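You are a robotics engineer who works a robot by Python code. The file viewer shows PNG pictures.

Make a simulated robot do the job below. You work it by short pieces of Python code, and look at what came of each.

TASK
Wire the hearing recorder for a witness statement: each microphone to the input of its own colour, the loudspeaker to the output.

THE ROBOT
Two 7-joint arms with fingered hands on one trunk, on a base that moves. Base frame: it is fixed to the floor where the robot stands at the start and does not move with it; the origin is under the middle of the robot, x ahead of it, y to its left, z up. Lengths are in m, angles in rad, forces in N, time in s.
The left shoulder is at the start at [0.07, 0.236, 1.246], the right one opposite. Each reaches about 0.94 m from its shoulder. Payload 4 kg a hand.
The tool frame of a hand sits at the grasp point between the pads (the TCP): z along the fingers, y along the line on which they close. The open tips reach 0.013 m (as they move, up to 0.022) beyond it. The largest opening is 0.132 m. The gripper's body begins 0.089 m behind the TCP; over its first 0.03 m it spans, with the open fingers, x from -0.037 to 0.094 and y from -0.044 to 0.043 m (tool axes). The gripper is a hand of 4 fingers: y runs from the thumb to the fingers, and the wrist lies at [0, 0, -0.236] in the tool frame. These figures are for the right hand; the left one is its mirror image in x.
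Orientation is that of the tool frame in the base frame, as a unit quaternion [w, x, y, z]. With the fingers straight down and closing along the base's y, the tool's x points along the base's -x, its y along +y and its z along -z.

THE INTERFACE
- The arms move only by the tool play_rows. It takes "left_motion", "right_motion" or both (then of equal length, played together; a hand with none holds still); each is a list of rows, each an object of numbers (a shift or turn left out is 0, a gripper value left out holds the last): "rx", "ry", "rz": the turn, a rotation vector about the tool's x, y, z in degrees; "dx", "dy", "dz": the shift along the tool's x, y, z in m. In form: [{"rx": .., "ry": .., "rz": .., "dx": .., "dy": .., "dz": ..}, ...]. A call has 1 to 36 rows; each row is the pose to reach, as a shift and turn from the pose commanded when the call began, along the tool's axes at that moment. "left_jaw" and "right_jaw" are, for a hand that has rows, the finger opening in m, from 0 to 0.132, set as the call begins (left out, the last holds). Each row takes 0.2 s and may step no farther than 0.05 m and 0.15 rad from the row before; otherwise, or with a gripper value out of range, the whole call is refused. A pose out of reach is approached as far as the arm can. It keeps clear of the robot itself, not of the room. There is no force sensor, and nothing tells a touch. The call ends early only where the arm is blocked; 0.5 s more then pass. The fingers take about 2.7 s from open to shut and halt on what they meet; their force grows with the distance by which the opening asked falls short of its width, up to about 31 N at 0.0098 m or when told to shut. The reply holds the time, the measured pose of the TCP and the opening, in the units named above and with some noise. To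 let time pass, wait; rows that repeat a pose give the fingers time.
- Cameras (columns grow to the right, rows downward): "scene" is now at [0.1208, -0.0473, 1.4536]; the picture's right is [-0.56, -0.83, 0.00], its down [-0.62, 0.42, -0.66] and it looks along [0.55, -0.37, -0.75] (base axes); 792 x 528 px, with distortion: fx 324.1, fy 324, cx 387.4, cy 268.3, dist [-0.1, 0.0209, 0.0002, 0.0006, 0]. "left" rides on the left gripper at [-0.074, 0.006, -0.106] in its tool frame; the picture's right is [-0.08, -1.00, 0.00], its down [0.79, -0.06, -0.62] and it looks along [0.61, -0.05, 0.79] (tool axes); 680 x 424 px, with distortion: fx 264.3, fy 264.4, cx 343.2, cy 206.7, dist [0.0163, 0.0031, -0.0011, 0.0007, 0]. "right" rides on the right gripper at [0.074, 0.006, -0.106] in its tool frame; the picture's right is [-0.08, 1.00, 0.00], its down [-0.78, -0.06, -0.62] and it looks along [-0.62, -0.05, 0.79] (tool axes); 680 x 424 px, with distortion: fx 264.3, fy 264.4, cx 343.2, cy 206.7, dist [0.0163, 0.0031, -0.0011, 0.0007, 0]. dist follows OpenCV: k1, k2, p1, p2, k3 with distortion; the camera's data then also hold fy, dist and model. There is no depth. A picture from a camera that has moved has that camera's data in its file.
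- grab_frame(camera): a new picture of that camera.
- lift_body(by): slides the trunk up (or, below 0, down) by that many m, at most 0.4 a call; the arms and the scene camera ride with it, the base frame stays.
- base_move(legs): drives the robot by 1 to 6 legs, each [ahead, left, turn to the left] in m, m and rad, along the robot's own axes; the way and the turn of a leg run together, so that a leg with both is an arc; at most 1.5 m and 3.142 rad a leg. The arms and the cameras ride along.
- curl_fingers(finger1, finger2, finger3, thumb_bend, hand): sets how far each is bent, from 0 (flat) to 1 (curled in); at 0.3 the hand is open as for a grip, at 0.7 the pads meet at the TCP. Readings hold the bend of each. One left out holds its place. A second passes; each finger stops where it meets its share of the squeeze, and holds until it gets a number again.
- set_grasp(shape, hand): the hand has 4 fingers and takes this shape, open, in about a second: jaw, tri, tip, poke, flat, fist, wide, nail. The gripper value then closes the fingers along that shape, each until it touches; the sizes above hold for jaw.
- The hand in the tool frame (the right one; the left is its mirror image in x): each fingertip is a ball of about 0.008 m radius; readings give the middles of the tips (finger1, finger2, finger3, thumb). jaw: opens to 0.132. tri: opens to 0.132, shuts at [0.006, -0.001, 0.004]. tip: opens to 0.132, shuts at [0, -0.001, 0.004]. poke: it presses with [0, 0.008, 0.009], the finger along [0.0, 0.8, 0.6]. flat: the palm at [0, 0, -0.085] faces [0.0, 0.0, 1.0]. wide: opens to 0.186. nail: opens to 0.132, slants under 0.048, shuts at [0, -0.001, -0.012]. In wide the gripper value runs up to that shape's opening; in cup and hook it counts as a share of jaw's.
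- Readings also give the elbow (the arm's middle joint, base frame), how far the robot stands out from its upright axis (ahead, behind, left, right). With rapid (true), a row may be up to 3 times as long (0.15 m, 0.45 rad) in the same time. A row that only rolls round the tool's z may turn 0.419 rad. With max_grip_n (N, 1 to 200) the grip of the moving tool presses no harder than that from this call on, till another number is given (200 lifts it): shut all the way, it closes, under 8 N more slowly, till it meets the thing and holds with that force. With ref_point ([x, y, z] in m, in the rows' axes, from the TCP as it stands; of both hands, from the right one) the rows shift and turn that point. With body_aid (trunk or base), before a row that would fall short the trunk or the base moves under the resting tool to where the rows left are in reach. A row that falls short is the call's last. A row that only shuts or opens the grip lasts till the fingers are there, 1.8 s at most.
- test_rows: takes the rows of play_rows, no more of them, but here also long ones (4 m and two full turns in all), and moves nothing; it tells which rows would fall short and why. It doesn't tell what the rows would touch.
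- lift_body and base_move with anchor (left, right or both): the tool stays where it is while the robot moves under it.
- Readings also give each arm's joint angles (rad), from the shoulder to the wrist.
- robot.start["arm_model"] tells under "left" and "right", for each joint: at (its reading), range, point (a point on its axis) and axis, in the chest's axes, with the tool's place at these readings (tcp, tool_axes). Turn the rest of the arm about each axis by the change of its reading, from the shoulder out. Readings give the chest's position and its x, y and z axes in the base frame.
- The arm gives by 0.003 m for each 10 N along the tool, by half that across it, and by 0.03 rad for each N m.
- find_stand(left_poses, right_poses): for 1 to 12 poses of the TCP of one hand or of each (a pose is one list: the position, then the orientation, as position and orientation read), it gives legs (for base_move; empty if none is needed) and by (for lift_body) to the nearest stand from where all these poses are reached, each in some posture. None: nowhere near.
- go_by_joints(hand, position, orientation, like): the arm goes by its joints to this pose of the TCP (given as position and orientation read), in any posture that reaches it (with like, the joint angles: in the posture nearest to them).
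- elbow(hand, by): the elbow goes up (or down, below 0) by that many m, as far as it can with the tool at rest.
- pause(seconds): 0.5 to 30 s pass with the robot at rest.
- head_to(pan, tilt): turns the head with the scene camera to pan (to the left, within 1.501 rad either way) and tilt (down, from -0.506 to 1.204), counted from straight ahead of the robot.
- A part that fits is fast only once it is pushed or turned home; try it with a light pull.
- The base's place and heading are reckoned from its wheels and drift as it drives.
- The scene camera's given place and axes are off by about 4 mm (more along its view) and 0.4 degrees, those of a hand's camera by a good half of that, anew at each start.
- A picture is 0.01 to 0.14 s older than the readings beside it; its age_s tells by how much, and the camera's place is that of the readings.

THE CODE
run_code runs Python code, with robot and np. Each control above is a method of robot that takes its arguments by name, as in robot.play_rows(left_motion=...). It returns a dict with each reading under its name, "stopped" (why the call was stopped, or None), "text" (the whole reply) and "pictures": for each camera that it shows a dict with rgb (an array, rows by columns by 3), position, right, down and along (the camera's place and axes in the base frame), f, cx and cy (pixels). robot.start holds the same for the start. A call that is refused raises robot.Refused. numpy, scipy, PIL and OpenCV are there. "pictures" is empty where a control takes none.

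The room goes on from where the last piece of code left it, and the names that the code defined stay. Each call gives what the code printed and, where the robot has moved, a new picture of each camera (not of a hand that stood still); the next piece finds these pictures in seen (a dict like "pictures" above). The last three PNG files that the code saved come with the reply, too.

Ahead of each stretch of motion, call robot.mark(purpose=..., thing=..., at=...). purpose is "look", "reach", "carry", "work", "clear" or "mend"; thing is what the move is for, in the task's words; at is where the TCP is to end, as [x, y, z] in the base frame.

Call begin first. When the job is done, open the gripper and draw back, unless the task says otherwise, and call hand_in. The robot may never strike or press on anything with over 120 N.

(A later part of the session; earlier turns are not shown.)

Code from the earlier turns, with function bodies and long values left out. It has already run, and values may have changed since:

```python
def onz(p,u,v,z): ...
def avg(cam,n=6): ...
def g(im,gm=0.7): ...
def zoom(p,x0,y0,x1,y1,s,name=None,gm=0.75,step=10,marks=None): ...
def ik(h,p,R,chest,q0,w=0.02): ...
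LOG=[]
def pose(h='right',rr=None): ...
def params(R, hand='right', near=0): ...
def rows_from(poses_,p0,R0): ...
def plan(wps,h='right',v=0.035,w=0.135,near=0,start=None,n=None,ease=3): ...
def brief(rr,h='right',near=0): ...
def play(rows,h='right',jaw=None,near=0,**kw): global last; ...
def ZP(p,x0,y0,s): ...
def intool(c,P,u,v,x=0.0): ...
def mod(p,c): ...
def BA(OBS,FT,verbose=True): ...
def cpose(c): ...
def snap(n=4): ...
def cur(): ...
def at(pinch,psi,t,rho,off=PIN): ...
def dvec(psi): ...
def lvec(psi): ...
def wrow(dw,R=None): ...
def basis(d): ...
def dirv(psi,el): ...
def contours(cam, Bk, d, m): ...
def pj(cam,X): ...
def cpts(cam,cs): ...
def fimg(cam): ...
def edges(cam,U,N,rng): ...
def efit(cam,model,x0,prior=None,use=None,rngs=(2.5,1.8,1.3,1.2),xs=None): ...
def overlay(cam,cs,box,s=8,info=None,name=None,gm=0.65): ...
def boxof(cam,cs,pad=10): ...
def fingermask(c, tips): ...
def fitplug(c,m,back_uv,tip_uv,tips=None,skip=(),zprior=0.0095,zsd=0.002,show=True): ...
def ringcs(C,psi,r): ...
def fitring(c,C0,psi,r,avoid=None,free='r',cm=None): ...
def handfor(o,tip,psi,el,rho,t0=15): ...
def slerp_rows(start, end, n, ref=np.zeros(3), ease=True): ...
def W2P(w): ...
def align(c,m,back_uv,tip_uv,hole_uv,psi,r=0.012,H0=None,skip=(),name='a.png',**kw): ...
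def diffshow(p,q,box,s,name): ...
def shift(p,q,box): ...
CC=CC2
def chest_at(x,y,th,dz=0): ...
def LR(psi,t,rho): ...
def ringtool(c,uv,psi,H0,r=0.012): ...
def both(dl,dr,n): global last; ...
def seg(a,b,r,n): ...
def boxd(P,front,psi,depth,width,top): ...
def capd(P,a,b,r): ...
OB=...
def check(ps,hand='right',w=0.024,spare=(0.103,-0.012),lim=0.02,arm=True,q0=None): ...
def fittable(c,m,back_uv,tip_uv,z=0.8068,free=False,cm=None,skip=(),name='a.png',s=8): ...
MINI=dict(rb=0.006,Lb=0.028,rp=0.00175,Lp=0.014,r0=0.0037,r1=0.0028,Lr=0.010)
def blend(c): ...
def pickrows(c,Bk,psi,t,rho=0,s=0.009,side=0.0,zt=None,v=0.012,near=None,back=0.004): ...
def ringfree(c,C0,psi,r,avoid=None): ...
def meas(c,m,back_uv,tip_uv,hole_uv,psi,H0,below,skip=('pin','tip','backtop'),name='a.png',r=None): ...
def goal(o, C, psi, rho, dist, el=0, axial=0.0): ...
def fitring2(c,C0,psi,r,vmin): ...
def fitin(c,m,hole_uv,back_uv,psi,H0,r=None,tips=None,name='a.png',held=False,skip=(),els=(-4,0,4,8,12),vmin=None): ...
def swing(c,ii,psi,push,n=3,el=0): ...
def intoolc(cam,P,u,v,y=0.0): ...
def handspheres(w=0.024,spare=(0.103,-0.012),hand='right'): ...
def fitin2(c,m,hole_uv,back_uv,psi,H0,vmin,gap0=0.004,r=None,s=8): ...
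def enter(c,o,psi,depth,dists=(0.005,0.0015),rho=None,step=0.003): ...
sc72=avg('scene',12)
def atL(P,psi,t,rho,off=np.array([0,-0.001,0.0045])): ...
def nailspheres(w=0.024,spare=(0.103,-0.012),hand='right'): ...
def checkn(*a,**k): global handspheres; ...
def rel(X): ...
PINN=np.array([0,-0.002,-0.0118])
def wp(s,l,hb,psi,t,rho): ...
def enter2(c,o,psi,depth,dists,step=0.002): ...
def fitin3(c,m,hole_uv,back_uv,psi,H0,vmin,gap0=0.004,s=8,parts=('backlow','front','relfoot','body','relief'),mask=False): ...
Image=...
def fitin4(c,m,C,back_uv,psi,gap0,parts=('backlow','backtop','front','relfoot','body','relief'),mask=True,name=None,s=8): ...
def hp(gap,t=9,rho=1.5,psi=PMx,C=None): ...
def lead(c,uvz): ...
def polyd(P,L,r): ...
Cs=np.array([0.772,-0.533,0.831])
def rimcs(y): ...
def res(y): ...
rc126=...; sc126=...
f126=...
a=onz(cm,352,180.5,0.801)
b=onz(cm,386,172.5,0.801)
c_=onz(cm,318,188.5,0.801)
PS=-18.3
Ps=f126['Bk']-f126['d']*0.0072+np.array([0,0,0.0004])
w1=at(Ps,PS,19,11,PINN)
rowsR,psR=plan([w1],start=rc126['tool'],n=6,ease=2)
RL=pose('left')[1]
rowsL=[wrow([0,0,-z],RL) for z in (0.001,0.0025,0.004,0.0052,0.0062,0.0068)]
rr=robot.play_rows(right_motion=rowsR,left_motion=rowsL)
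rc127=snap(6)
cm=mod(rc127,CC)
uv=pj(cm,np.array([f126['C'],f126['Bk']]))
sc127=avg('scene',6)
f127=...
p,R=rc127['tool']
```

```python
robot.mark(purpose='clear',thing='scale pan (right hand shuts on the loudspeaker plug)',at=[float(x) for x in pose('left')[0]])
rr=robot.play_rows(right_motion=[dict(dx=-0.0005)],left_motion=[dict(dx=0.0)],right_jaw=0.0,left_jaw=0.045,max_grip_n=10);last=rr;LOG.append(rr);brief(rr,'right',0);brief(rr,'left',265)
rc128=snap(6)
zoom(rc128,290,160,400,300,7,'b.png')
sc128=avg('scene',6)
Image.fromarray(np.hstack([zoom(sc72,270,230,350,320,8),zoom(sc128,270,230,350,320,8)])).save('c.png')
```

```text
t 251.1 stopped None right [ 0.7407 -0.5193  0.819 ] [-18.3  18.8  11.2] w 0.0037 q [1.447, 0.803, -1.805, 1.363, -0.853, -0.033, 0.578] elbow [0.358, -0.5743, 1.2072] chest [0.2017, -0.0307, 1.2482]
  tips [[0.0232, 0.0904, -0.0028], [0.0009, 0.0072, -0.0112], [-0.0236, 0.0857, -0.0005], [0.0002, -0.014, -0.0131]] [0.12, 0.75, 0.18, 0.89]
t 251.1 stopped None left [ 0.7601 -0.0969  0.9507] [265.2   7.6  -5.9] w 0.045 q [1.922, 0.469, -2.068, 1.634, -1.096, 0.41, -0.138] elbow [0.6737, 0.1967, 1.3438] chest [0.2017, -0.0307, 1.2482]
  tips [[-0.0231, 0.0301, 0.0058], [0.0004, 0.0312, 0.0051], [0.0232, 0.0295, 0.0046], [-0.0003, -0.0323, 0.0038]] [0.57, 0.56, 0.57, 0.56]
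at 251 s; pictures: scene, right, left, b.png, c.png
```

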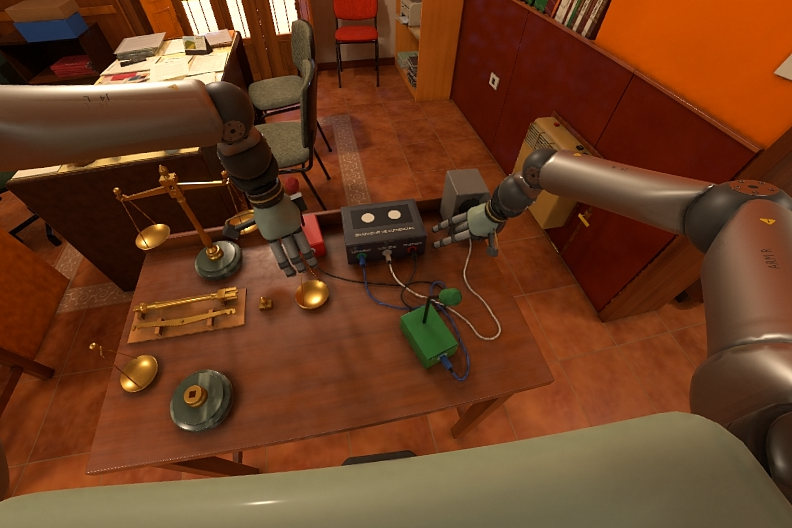

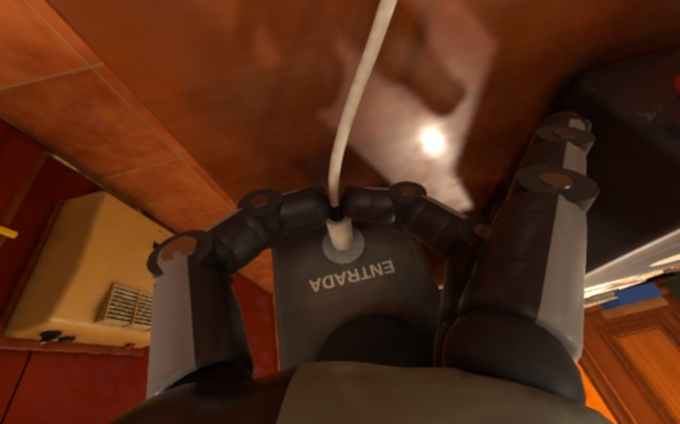

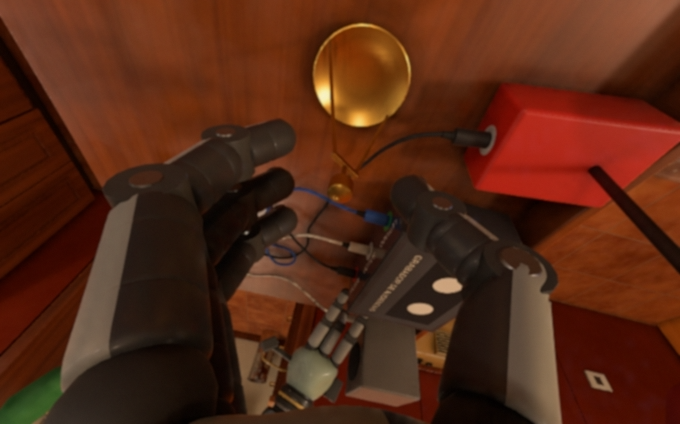

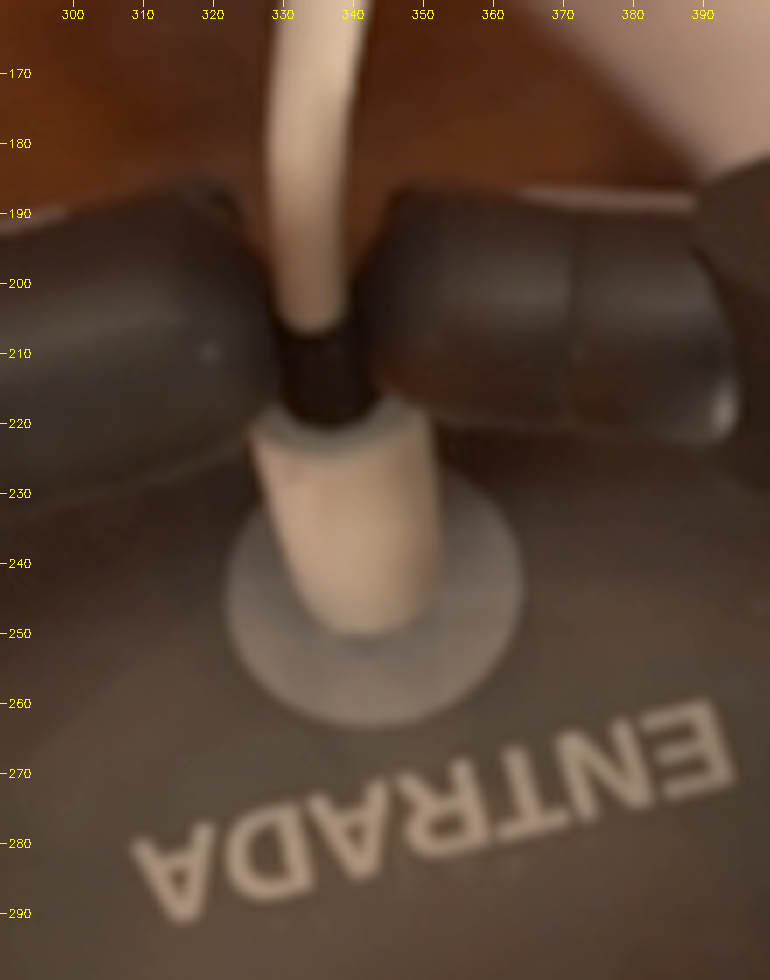

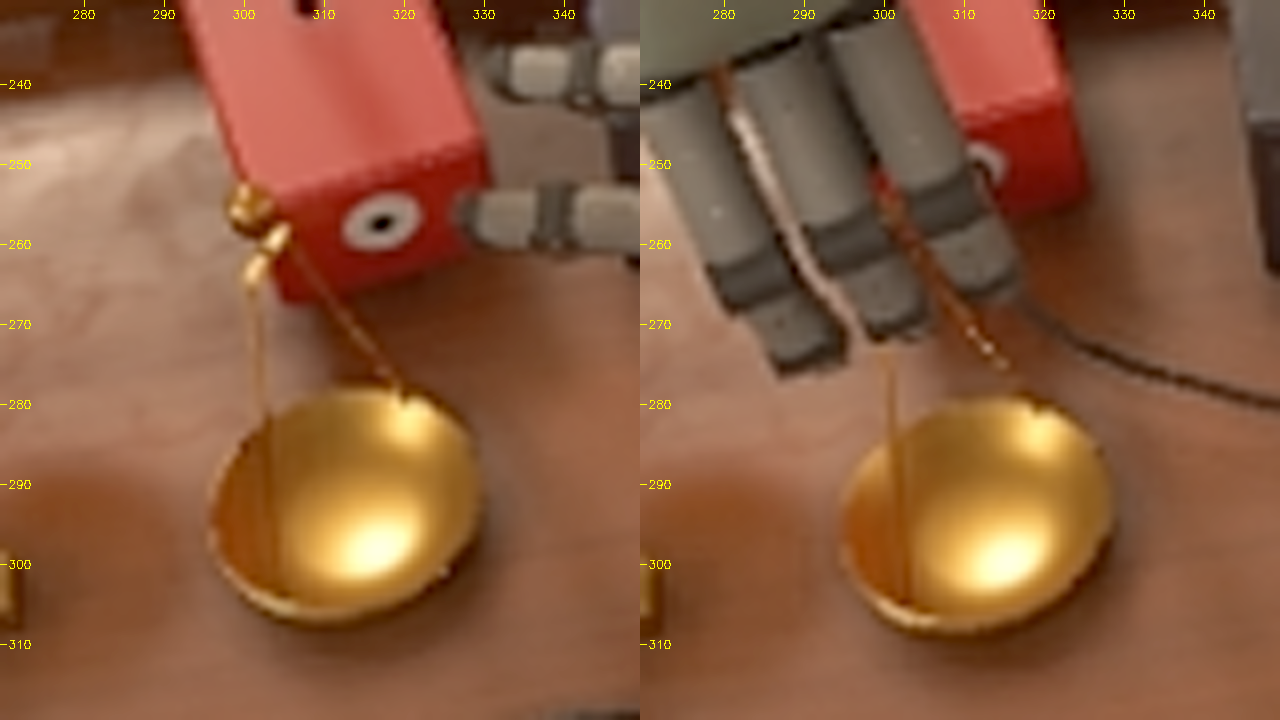

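```python
pL,RL=pose('left');aL=params(RL,'left',265)
WL_=[list(pL+[-0.002,0.003,0.04])+list(aL),[0.715,-0.04,1.045,aL[0]+3,aL[1],-3],[0.60,0.11,1.08,278,8,0]]
rowsL,psL=plan(WL_,h='left',near=265,v=0.036,ease=3);N=len(rowsL);print(N)
OB['pan']=lambda P:np.minimum(capd(P,(0.759,-0.098,0.83),(0.758,-0.098,0.946),0.007),np.linalg.norm(np.maximum(np.c_[np.hypot(P[:,0]-0.76,P[:,1]+0.1)-0.041,P[:,2]-0.815],0),axis=1))
check(psL,hand='left',w=0.045,spare=None,lim=0.05)
p0,R0=pose()
xs=np.linspace(0,0.014,N+1)[1:]
psR=[(p0+dvec(PS)*x,R0) for x in xs]
checkn([(rc128['tool'][0]+dvec(PS)*0.004,R0)],w=0.002,spare=(0.078,0.004))
rowsR=rows_from(psR,p0,R0)
print(robot.test_rows(right_motion=rowsR,left_motion=rowsL)['text'][:60])
robot.mark(purpose='work',thing='loudspeaker plug (left hand draws back)',at=[float(x) for x in psR[-1][0]])
rr=robot.play_rows(right_motion=rowsR,left_motion=rowsL,right_jaw=0.0,max_grip_n=18);last=rr;LOG.append(rr);brief(rr,'right',0);brief(rr,'left',265)
rc129=snap(6);print('moved',(rc129['tool'][0]-rc128['tool'][0])*1000,(pose()[0]-p0)*1000)
zoom(rc129,290,160,400,300,7,'b.png')
```

```text
13
  near: [('finger', 'pan', 14.5, 0), ('thumb', 'pan', 18.1, 0), ('spare', 'pan', 22.1, 0)]
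  near: [('spare', 'table', 14.7, 0), ('spare', 'spk', 15.6, 0), ('fin', 'spk', 18.1, 0), ('thumb', 'table', 19.8, 0)]
left hand would fall short: row 12, 13 (row 12: joint 4, 5 a
t 254.4 stopped None right [ 0.7489 -0.5199  0.8178] [-18.4  18.5  11.1] w 0.0014 q [1.464, 0.771, -1.845, 1.314, -0.836, 0.003, 0.579] elbow [0.3691, -0.5664, 1.2102] chest [0.2015, -0.0291, 1.2462]
  tips [[0.0236, 0.082, 0.0016], [-0.0001, 0.0063, -0.0116], [-0.0228, 0.0777, 0.0028], [0.0006, -0.0109, -0.0136]] [0.22, 0.76, 0.26, 0.91]
t 254.4 stopped None left [0.6088 0.0999 1.0762] [277.4   8.5  -0.1] w 0.0451 q [2.367, 1.194, -1.862, 2.519, -1.452, 0.504, 0.237] elbow [0.5518, 0.4298, 1.3513] chest [0.2015, -0.0291, 1.2462]
  tips [[-0.0231, 0.0301, 0.0058], [0.0004, 0.0312, 0.0051], [0.0232, 0.0295, 0.0046], [-0.0003, -0.0323, 0.0038]] [0.57, 0.56, 0.57, 0.56]
moved [ 6.017  -2.2191 -2.5663] [ 8.2 -0.6 -1.2]
at 254 s; pictures: scene, right, left, b.png
```

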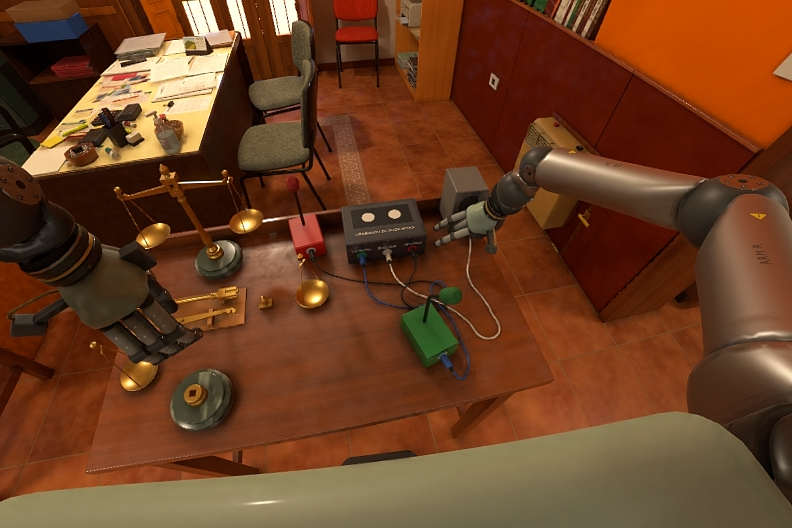

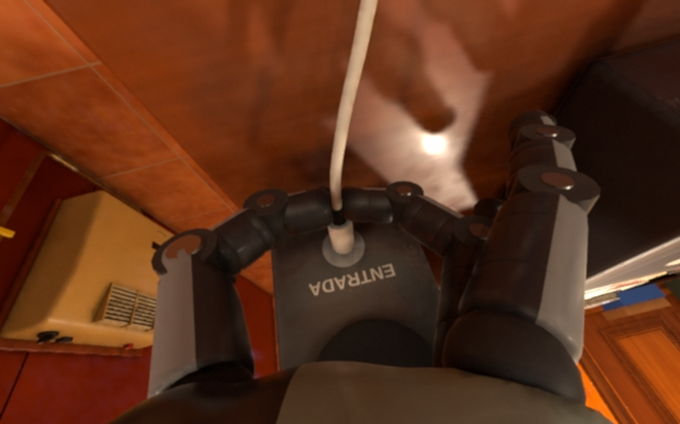

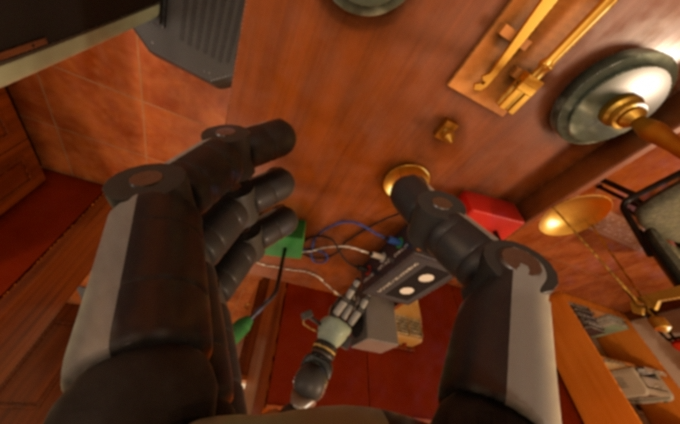

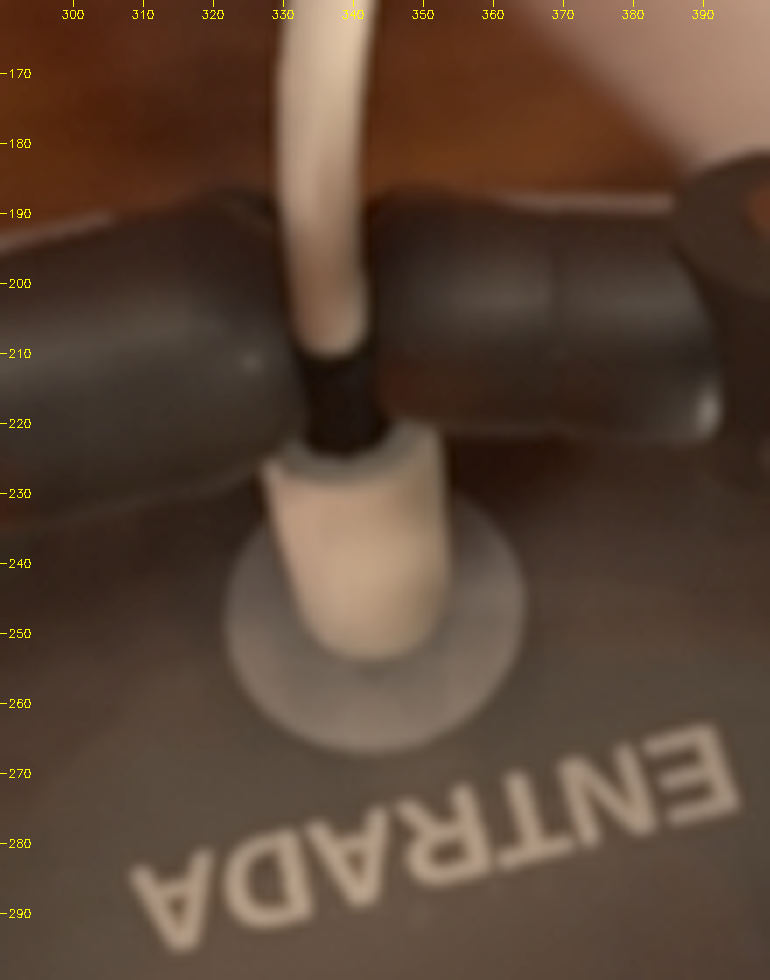

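```python
f129=fitin3(rc129,MINI,(343.2,247.3),(339.8,219),PS,Cs+dvec(PS)*0.006,234,gap0=0.003,mask=True,parts=('relfoot','front','body'))
print([l for l in last['text'].split('\n') if 'short' in l or 'row' in l])
```

```text
ring [ 0.7786 -0.5352  0.8318] gap 3.7 mm heading -19.2 elev -0.5 back in tool [ -7.5  -1.6 -12.4] hole in tool [-37.5  -2.1  -2.2]
['left hand out of reach, approached as far as the arm can: row 12 (row 12: joint 4, 5 at its end (1 is at the shoulder); short by 0.008 m and 0.0 rad)']
at 254 s; pictures: a.png
```

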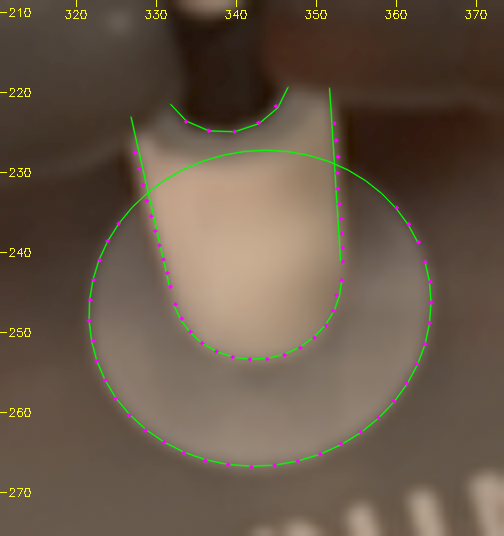

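```python
p0,R0=pose()
ps=[(p0+dvec(PS)*x+np.array([0,0,z]),R0) for x,z in ((0.001,0.0008),(0.0025,0.0015),(0.004,0.0018),(0.0055,0.002))]
robot.mark(purpose='work',thing='loudspeaker plug',at=[float(x) for x in ps[-1][0]])
play(rows_from(ps,p0,R0))
rc130=snap(6);print('moved',(rc130['tool'][0]-rc129['tool'][0])*1000,(pose()[0]-p0)*1000)
zoom(rc130,290,160,400,300,7,'b.png')
```

```text
t 255.5 stopped None right [ 0.751  -0.5259  0.8176] [-18.5  18.5  11. ] w 0.0012 q [1.464, 0.763, -1.845, 1.293, -0.84, 0.01, 0.572] elbow [0.371, -0.5663, 1.2112] chest [0.2, -0.028, 1.2452]
  tips [[0.0236, 0.082, 0.0016], [-0.0001, 0.0063, -0.0116], [-0.0228, 0.0777, 0.0028], [0.0006, -0.0109, -0.0136]] [0.22, 0.76, 0.26, 0.91]
  > right joints allow a turn about the tool's z of: [2.793, -3.84]
moved [ 1.553  -3.6286 -1.1266] [ 2.1 -6.  -0.2]
at 256 s; pictures: scene, right, b.png
```

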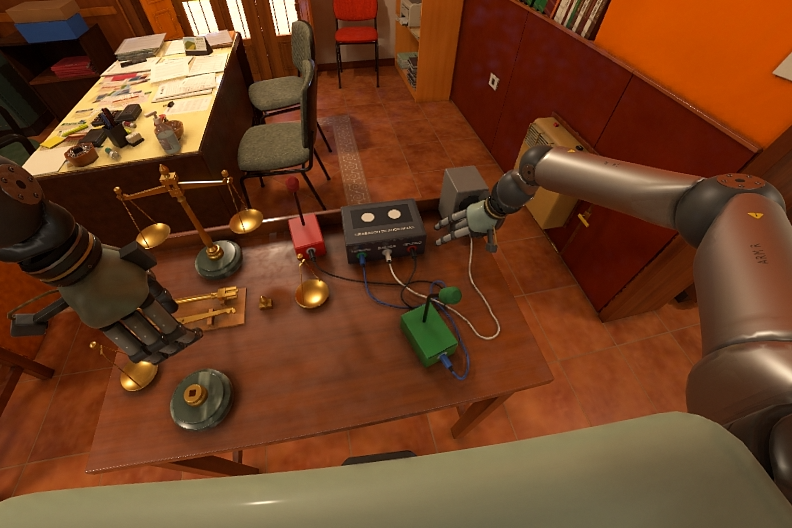

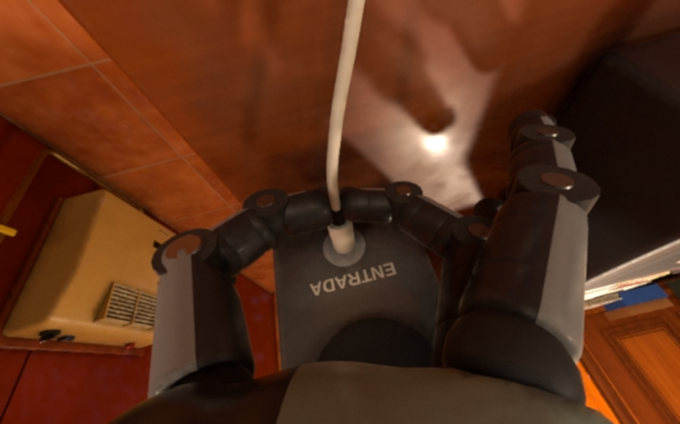

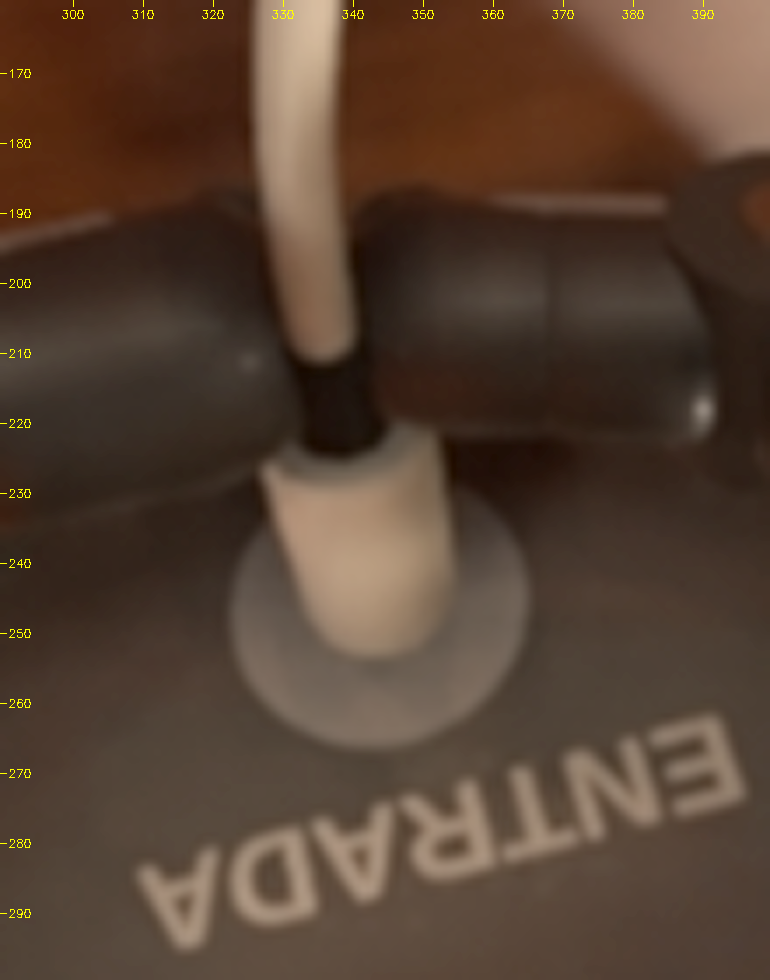

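```python
f130=fitin3(rc130,MINI,(344,246.8),(339.5,219),PS,f129['C'],234,gap0=0.003,mask=True,parts=('relfoot','front','body'))
sc130=avg('scene',6)
Image.fromarray(np.hstack([zoom(sc128,420,155,510,260,9),zoom(sc130,420,155,510,260,9)])).save('c.png')
Image.fromarray(np.vstack([np.hstack([g(c['rgb'],0.6) for c in (rc128,rc129)]),np.hstack([g(c['rgb'],0.6) for c in (rc130,rc127)])])).save('b.png')
for c in (rc127,rc128,rc129,rc130): print(c['tool'][0],params(c['tool'][1]))
```

```text
ring [ 0.7806 -0.5385  0.8302] gap 3.3 mm heading -18.7 elev -0.7 back in tool [ -8.1  -1.6 -11.8] hole in tool [-37.7  -1.8  -1.6]
[ 0.7384 -0.517   0.8188] [-18.2343  18.6905  11.1719]
[ 0.7409 -0.5174  0.8211] [-18.2648  18.7502  11.1886]
[ 0.747  -0.5196  0.8185] [-18.316   18.5945  11.2315]
[ 0.7485 -0.5233  0.8174] [-18.418   18.4837  11.0472]
at 256 s; pictures: a.png, c.png, b.png
```

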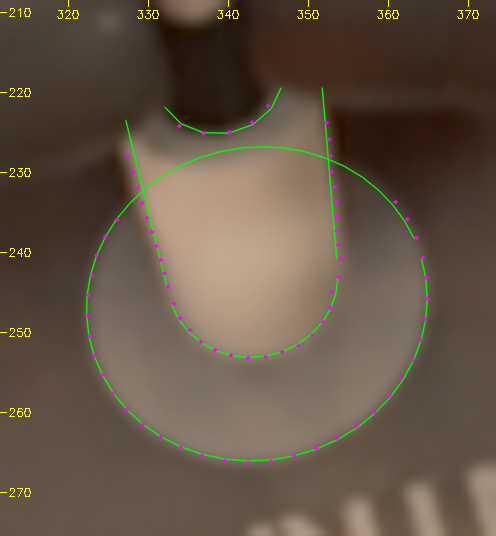

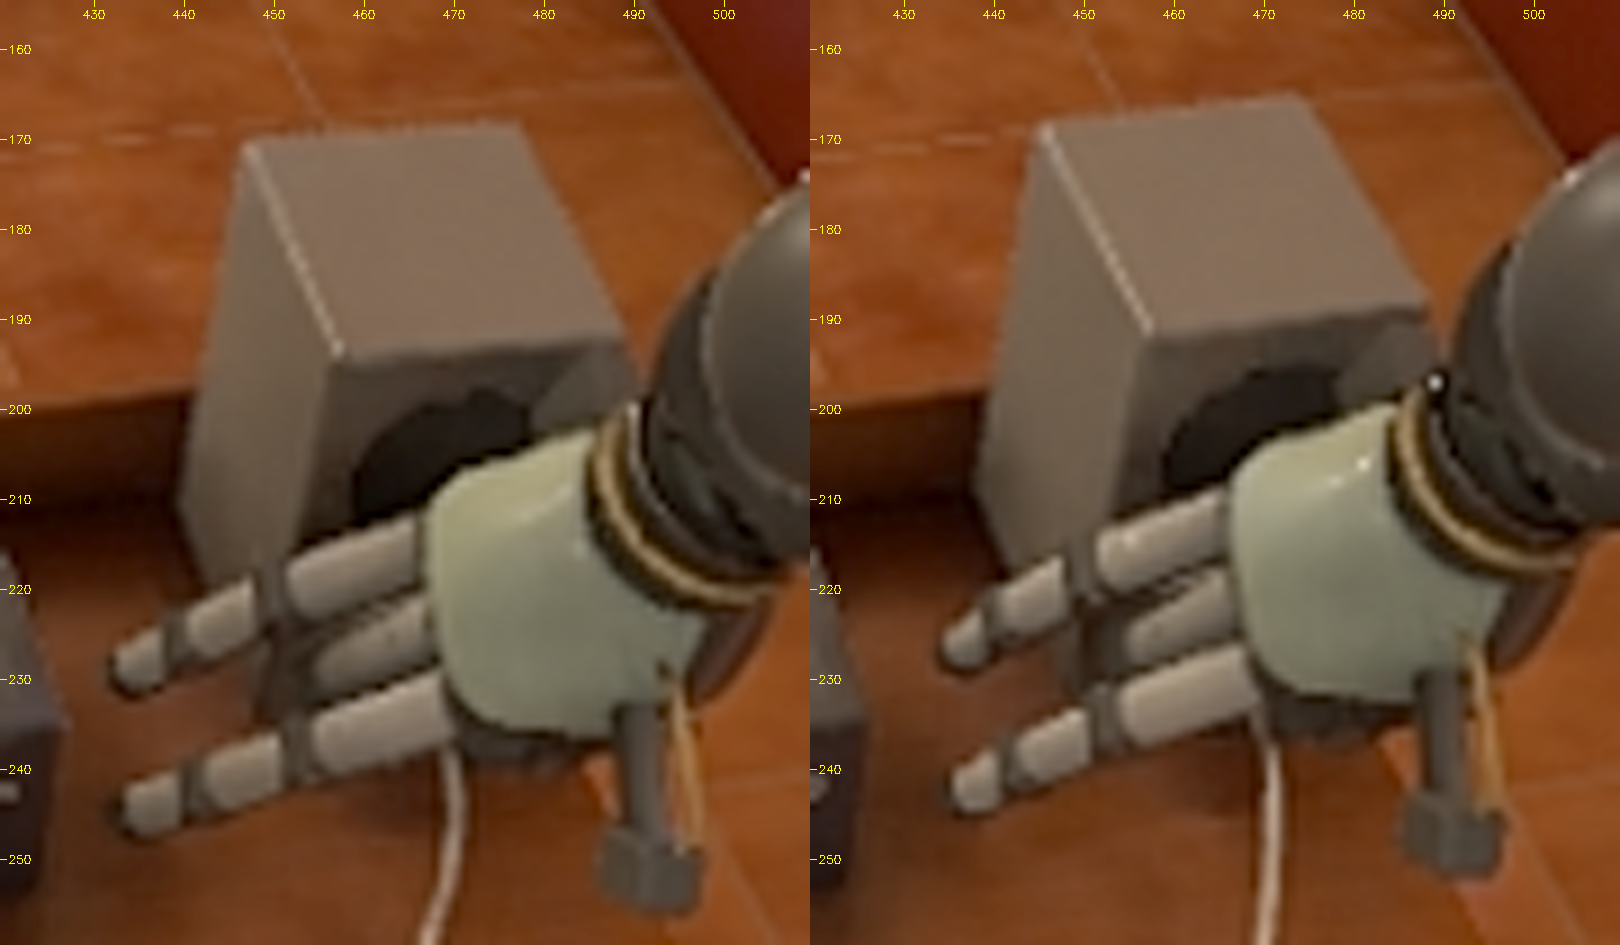

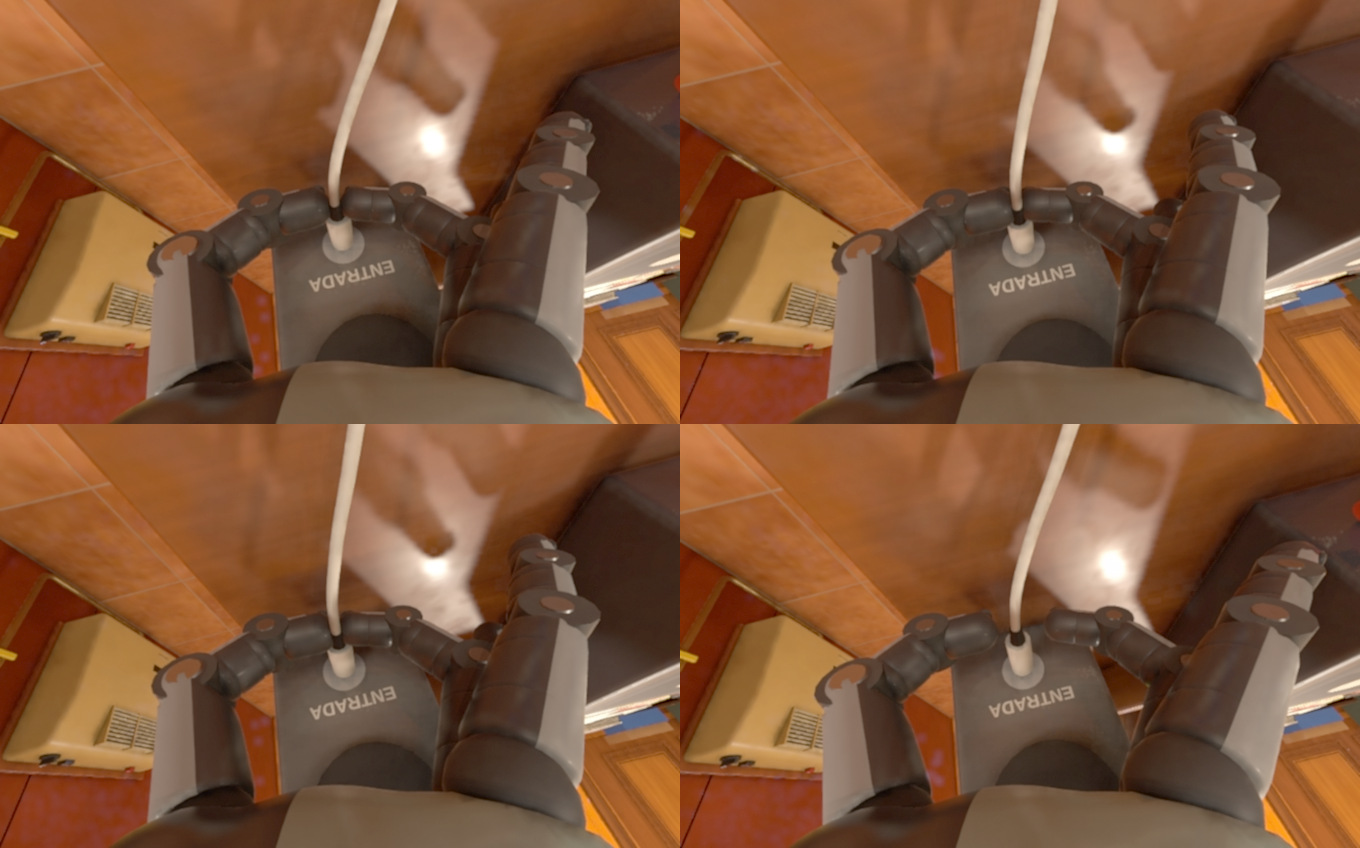

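```python
print(last['text'].split('chest axes')[1][:100])
p0,R0=pose()
ps=[(p0+dvec(-17.3)*x+lvec(PS)*l+np.array([0,0,z]),R0) for x,l,z in ((0.0,-0.001,-0.0012),(0.0003,-0.002,-0.0025),(0.001,-0.0026,-0.0033),(0.002,-0.0026,-0.0035))]
robot.mark(purpose='work',thing='loudspeaker plug',at=[float(x) for x in ps[-1][0]])
play(rows_from(ps,p0,R0))
rc131=snap(6);print('moved',(rc131['tool'][0]-rc130['tool'][0])*1000,(pose()[0]-p0)*1000)
zoom(rc131,290,160,400,300,7,'b.png')
```

```text
: [[0.9455, -0.3257, -0.0016], [0.3257, 0.9455, 0.0004], [0.0014, -0.0009, 1.0]]
head pan, tilt: [-0
t 256.8 stopped None right [ 0.7536 -0.5257  0.8167] [-18.3  18.7  11.1] w 0.0018 q [1.461, 0.756, -1.845, 1.274, -0.833, 0.017, 0.562] elbow [0.3722, -0.5663, 1.206] chest [0.2001, -0.0276, 1.2452]
  tips [[0.0236, 0.082, 0.0016], [-0.0001, 0.0063, -0.0116], [-0.0228, 0.0777, 0.0028], [0.0006, -0.0109, -0.0136]] [0.22, 0.76, 0.26, 0.91]
  > right joints allow a turn about the tool's z of: [2.793, -3.84]
moved [ 3.6836 -1.1779 -1.3701] [ 2.6  0.2 -0.9]
at 257 s; pictures: scene, right, b.png
```

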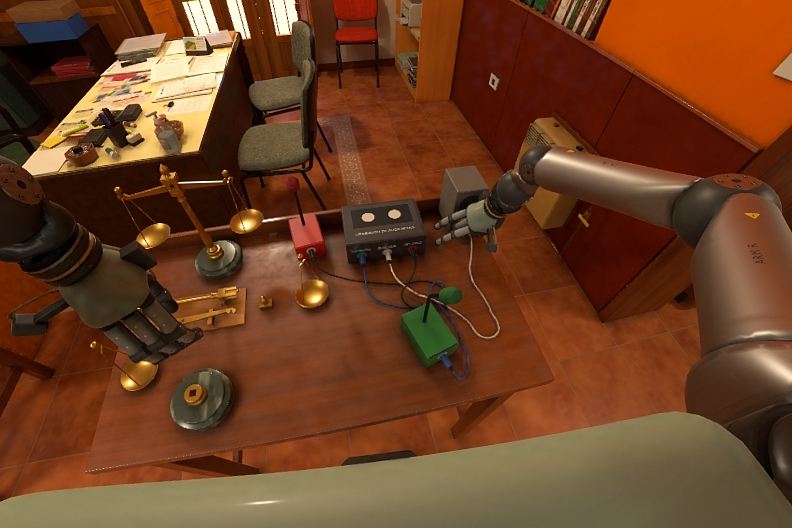

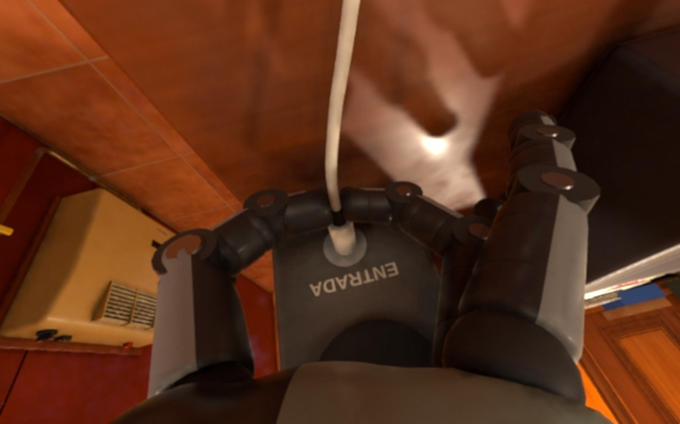

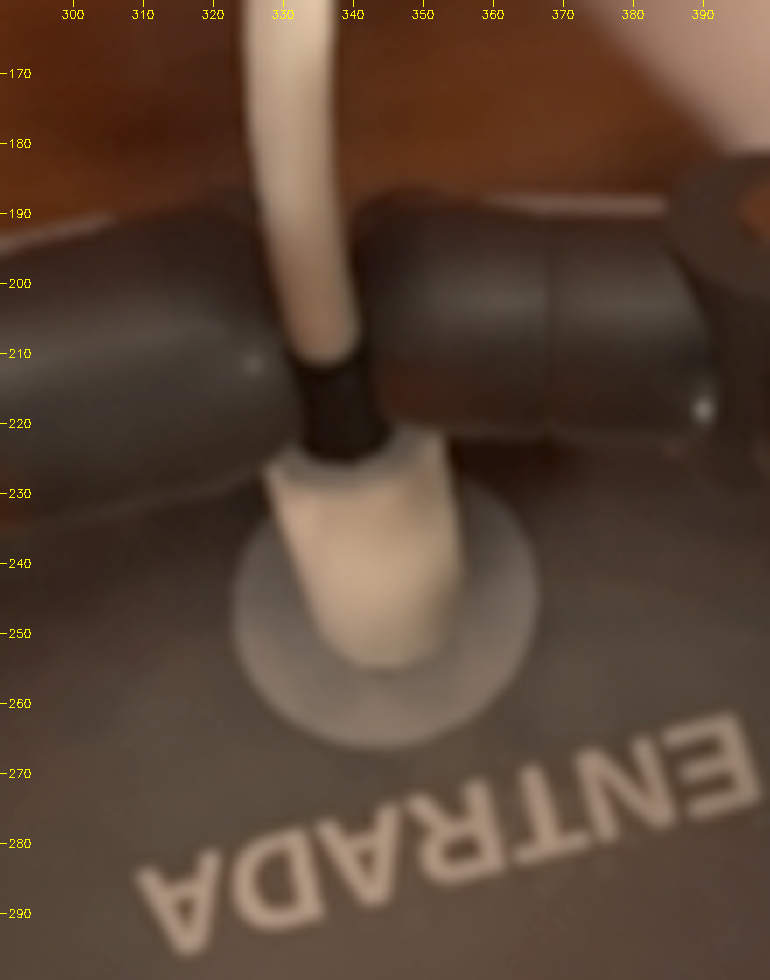

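```python
f131=fitin3(rc131,MINI,(344.7,246.3),(340,219.5),-17,f130['C'],234,gap0=0.0005,mask=True,parts=('relfoot','front','body'))
```

```text
ring [ 0.7809 -0.5381  0.8304] gap 0.6 mm heading -17.7 elev 0.6 back in tool [ -7.6  -1.5 -13. ] hole in tool [-34.7  -1.1  -4. ]
at 257 s; pictures: a.png
```

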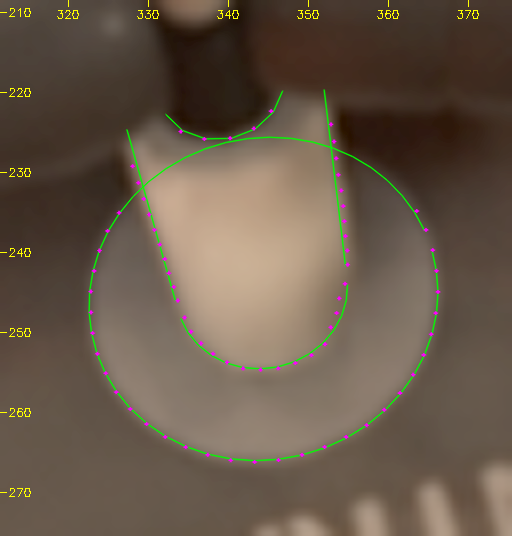

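```python
p0,R0=pose()
ps=[(p0+dvec(-17.3)*x,R0) for x in (0.001,0.002)]
robot.mark(purpose='work',thing='loudspeaker plug',at=[float(x) for x in ps[-1][0]])
play(rows_from(ps,p0,R0))
rc132=snap(6);print('moved',(rc132['tool'][0]-rc131['tool'][0])*1000,(pose()[0]-p0)*1000)
f132=fitin3(rc132,MINI,(344.7,246.3),(340,219.5),-17,f131['C'],234,gap0=0.0005,mask=True,parts=('relfoot','front','body'))
print('shift text',shift(rc131,rc132,(308,260,400,298)),'plug',shift(rc131,rc132,(330,232,357,258)))
diffshow(rc131,rc132,(305,195,385,275),10,'b.png')
```

```text
t 257.4 stopped None right [ 0.7538 -0.526   0.8162] [-18.3  18.7  11.1] w 0.0023 q [1.459, 0.75, -1.845, 1.267, -0.834, 0.021, 0.559] elbow [0.3758, -0.5647, 1.2071] chest [0.1997, -0.0293, 1.2453]
  tips [[0.0236, 0.082, 0.0016], [-0.0006, 0.0047, -0.0112], [-0.0228, 0.0777, 0.0028], [0.0006, -0.0109, -0.0136]] [0.22, 0.76, 0.26, 0.91]
  > right joints allow a turn about the tool's z of: [2.793, -3.84]
moved [ 0.193  -0.3042 -0.5405] [ 0.2 -0.3 -0.5]
ring [ 0.781  -0.5381  0.8304] gap 0.4 mm heading -17.2 elev 1.0 back in tool [ -7.6  -1.5 -13.3] hole in tool [-34.6  -0.8  -4.5]
shift text [0.53 0.76] plug [0.12 0.12]
at 257 s; pictures: scene, a.png, b.png
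```

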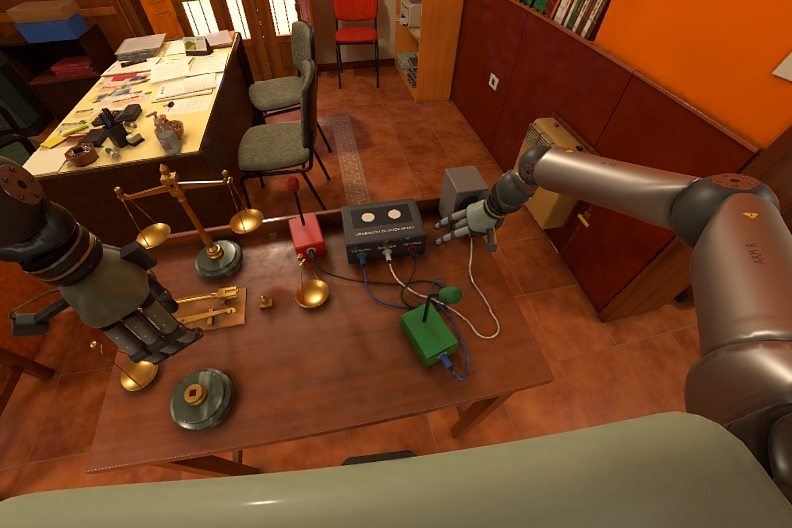

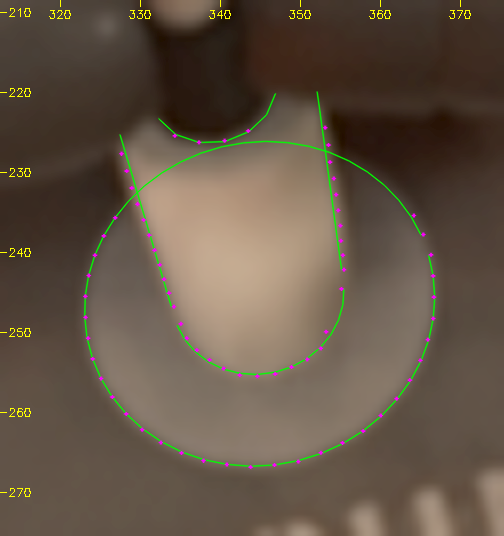

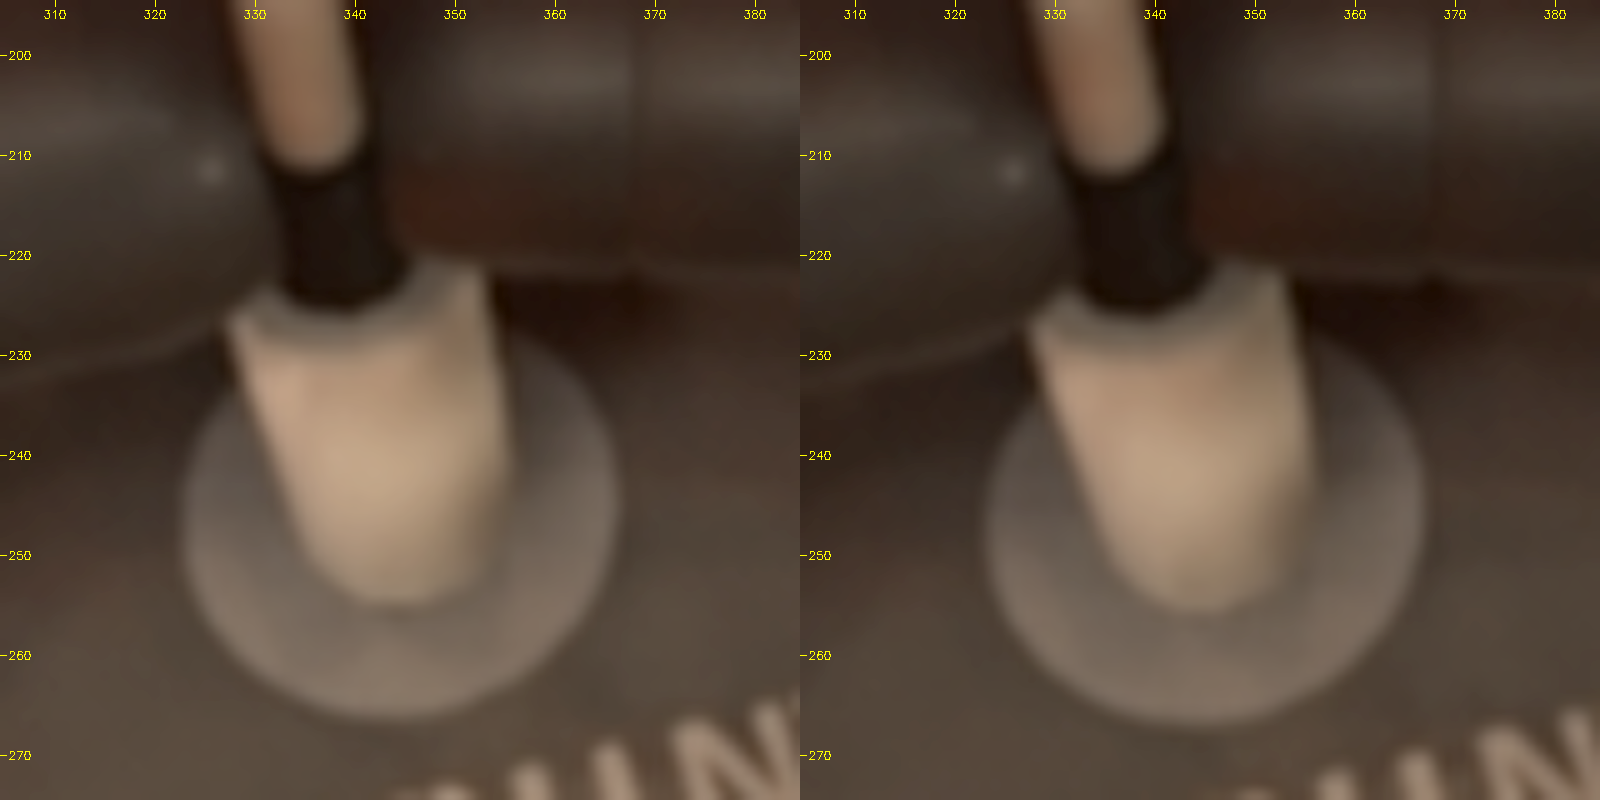

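```python
p0,R0=pose()
un=(p0-dvec(-17.5)*0.0085+np.array([0,0,-0.0015]),R0)
robot.mark(purpose='clear',thing='loudspeaker plug',at=[float(x) for x in p0])
play(rows_from([un]*2,p0,R0),jaw=0.026)
rc133=snap(6);print('moved',(rc133['tool'][0]-rc132['tool'][0])*1000)
zoom(rc133,290,160,400,300,7,'b.png')
```

```text
t 258.8 stopped None right [ 0.7538 -0.526   0.8164] [-18.2  19.   11. ] w 0.0271 q [1.459, 0.764, -1.84, 1.286, -0.831, 0.009, 0.562] elbow [0.3734, -0.5676, 1.209] chest [0.2023, -0.0291, 1.2464]
  tips [[0.0228, 0.1029, -0.0121], [-0.0005, 0.0204, -0.0114], [-0.0234, 0.1, -0.01], [0.0002, -0.0233, -0.0127]] [0.01, 0.67, 0.02, 0.51]
  > right joints allow a turn about the tool's z of: [2.793, -3.84]
moved [ 0.7812 -0.0259 -0.5156]
at 259 s; pictures: scene, right, b.png
```

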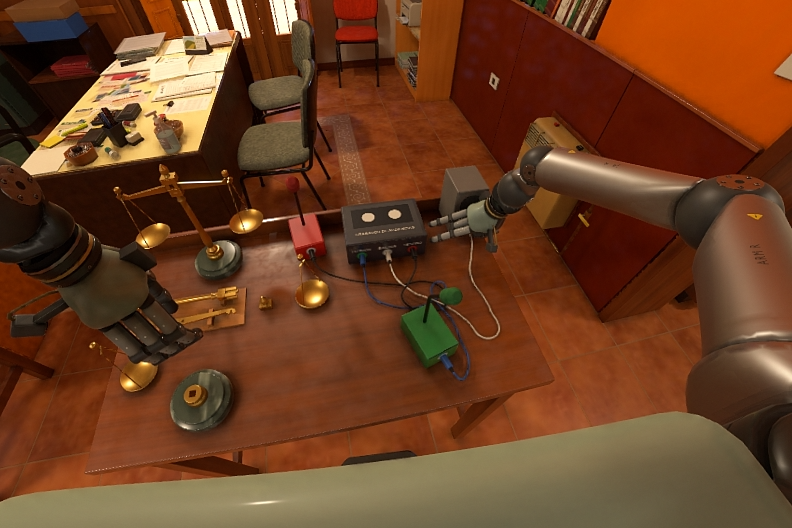

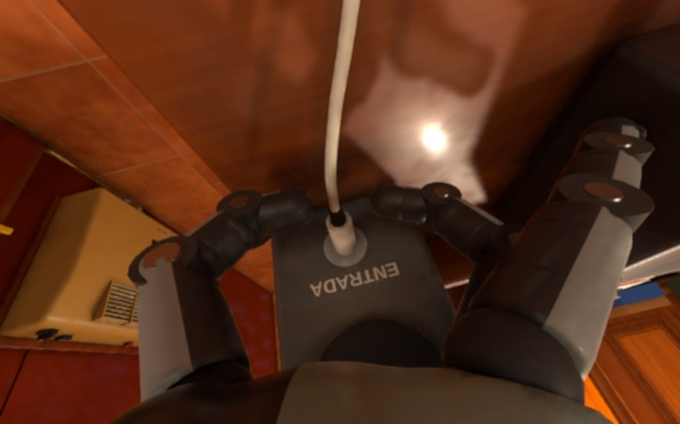

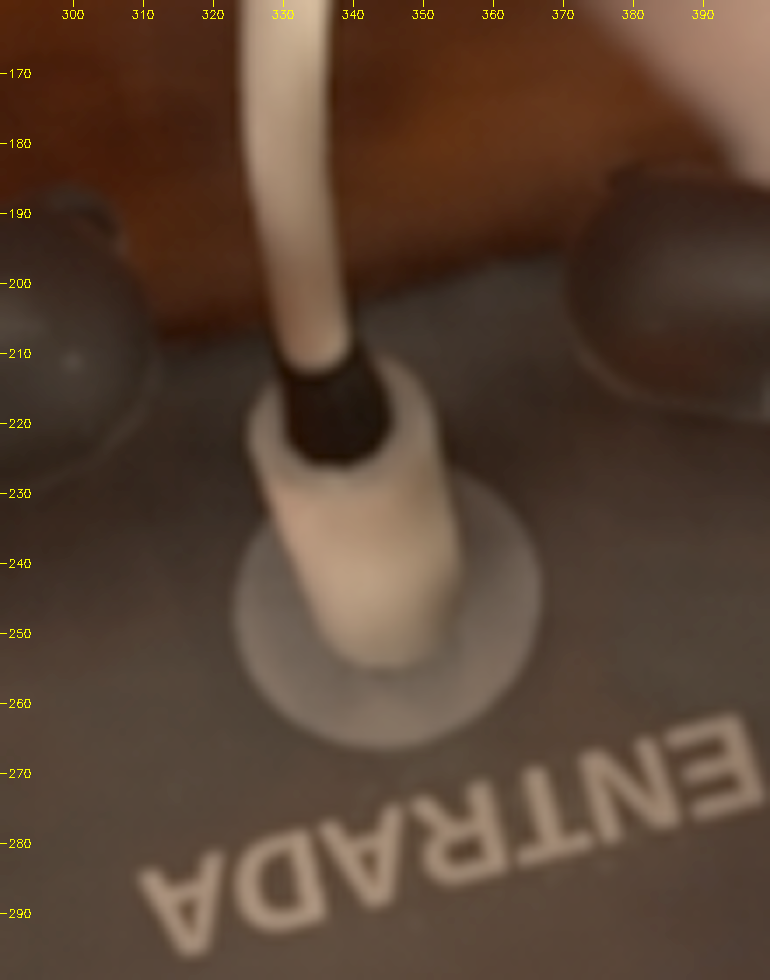

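```python
f133=fitin3(rc133,MINI,(345,246),(339,219.7),-17,f131['C'],234,gap0=0.0005,mask=True,parts=('backlow','relfoot','front','body','relief'))
OB['spk']=lambda P:boxd(P,(0.7825,-0.5385),-17,0.097,0.083,0.942)
p0,R0=pose();a_=params(R0)
w0=list(p0-R0[:,2]*0.025)+list(a_)
w1=[0.705,-0.52,0.90,-14,14,8]
w2=[0.655,-0.50,0.99,-5,5,3]
rows,ps=plan([w0,w1,w2],v=0.03,w=0.1,ease=3)
for q,Rq in ps: print(q.round(4),params(Rq).round(1))
checkn(ps,w=0.027,spare=(0.103,-0.012),lim=0.05)
print(robot.test_rows(right_motion=rows)['text'][:200])
```

```text
ring [ 0.7816 -0.5382  0.8297] gap 0.6 mm heading -16.1 elev 0.5 back in tool [ -7.4  -2.  -13.5] hole in tool [-34.4  -0.9  -4.2]
[ 0.7514 -0.5268  0.8232] [-18.2  19.   11. ]
[ 0.7461 -0.5277  0.8366] [-18.2  19.   11. ]
[ 0.7356 -0.5269  0.8556] [-17.8  18.4  10.6]
[ 0.7191 -0.5236  0.8792] [-15.9  16.2   9.3]
[ 0.7032 -0.5195  0.903 ] [-13.8  13.7   7.8]
[ 0.6886 -0.515   0.9277] [-11.6  11.4   6.5]
[ 0.6747 -0.5096  0.9525] [-9.1  9.   5.2]
[ 0.6646 -0.505   0.9712] [-7.1  7.   4.1]
[ 0.6582 -0.5017  0.9837] [-5.7  5.7  3.4]
[ 0.655 -0.5    0.99 ] [-5.  5.  3.]
  near: [('spare', 'rec', 14.0, 0), ('thumb', 'table', 19.6, 0), ('fin', 'spk', 20.3, 0), ('spare', 'spk', 20.7, 0), ('thumb', 'spk', 26.1, 0), ('finger', 'spk', 28.4, 0), ('finger', 'table', 28.7, 0), ('body', 'spk', 31.3, 0), ('spare', 'table', 36.1, 0), ('spare', 'rplug', 47.0, 0)]
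every row is in reach
right fingertips at the last pose, as now bent (base frame): [[0.64, -0.396, 1.005], [0.655, -0.479, 1.002], [0.686, -0.403, 1.007], [0.651, -0.523, 1.002]]
at 259 s; pictures: scene, a.png
```

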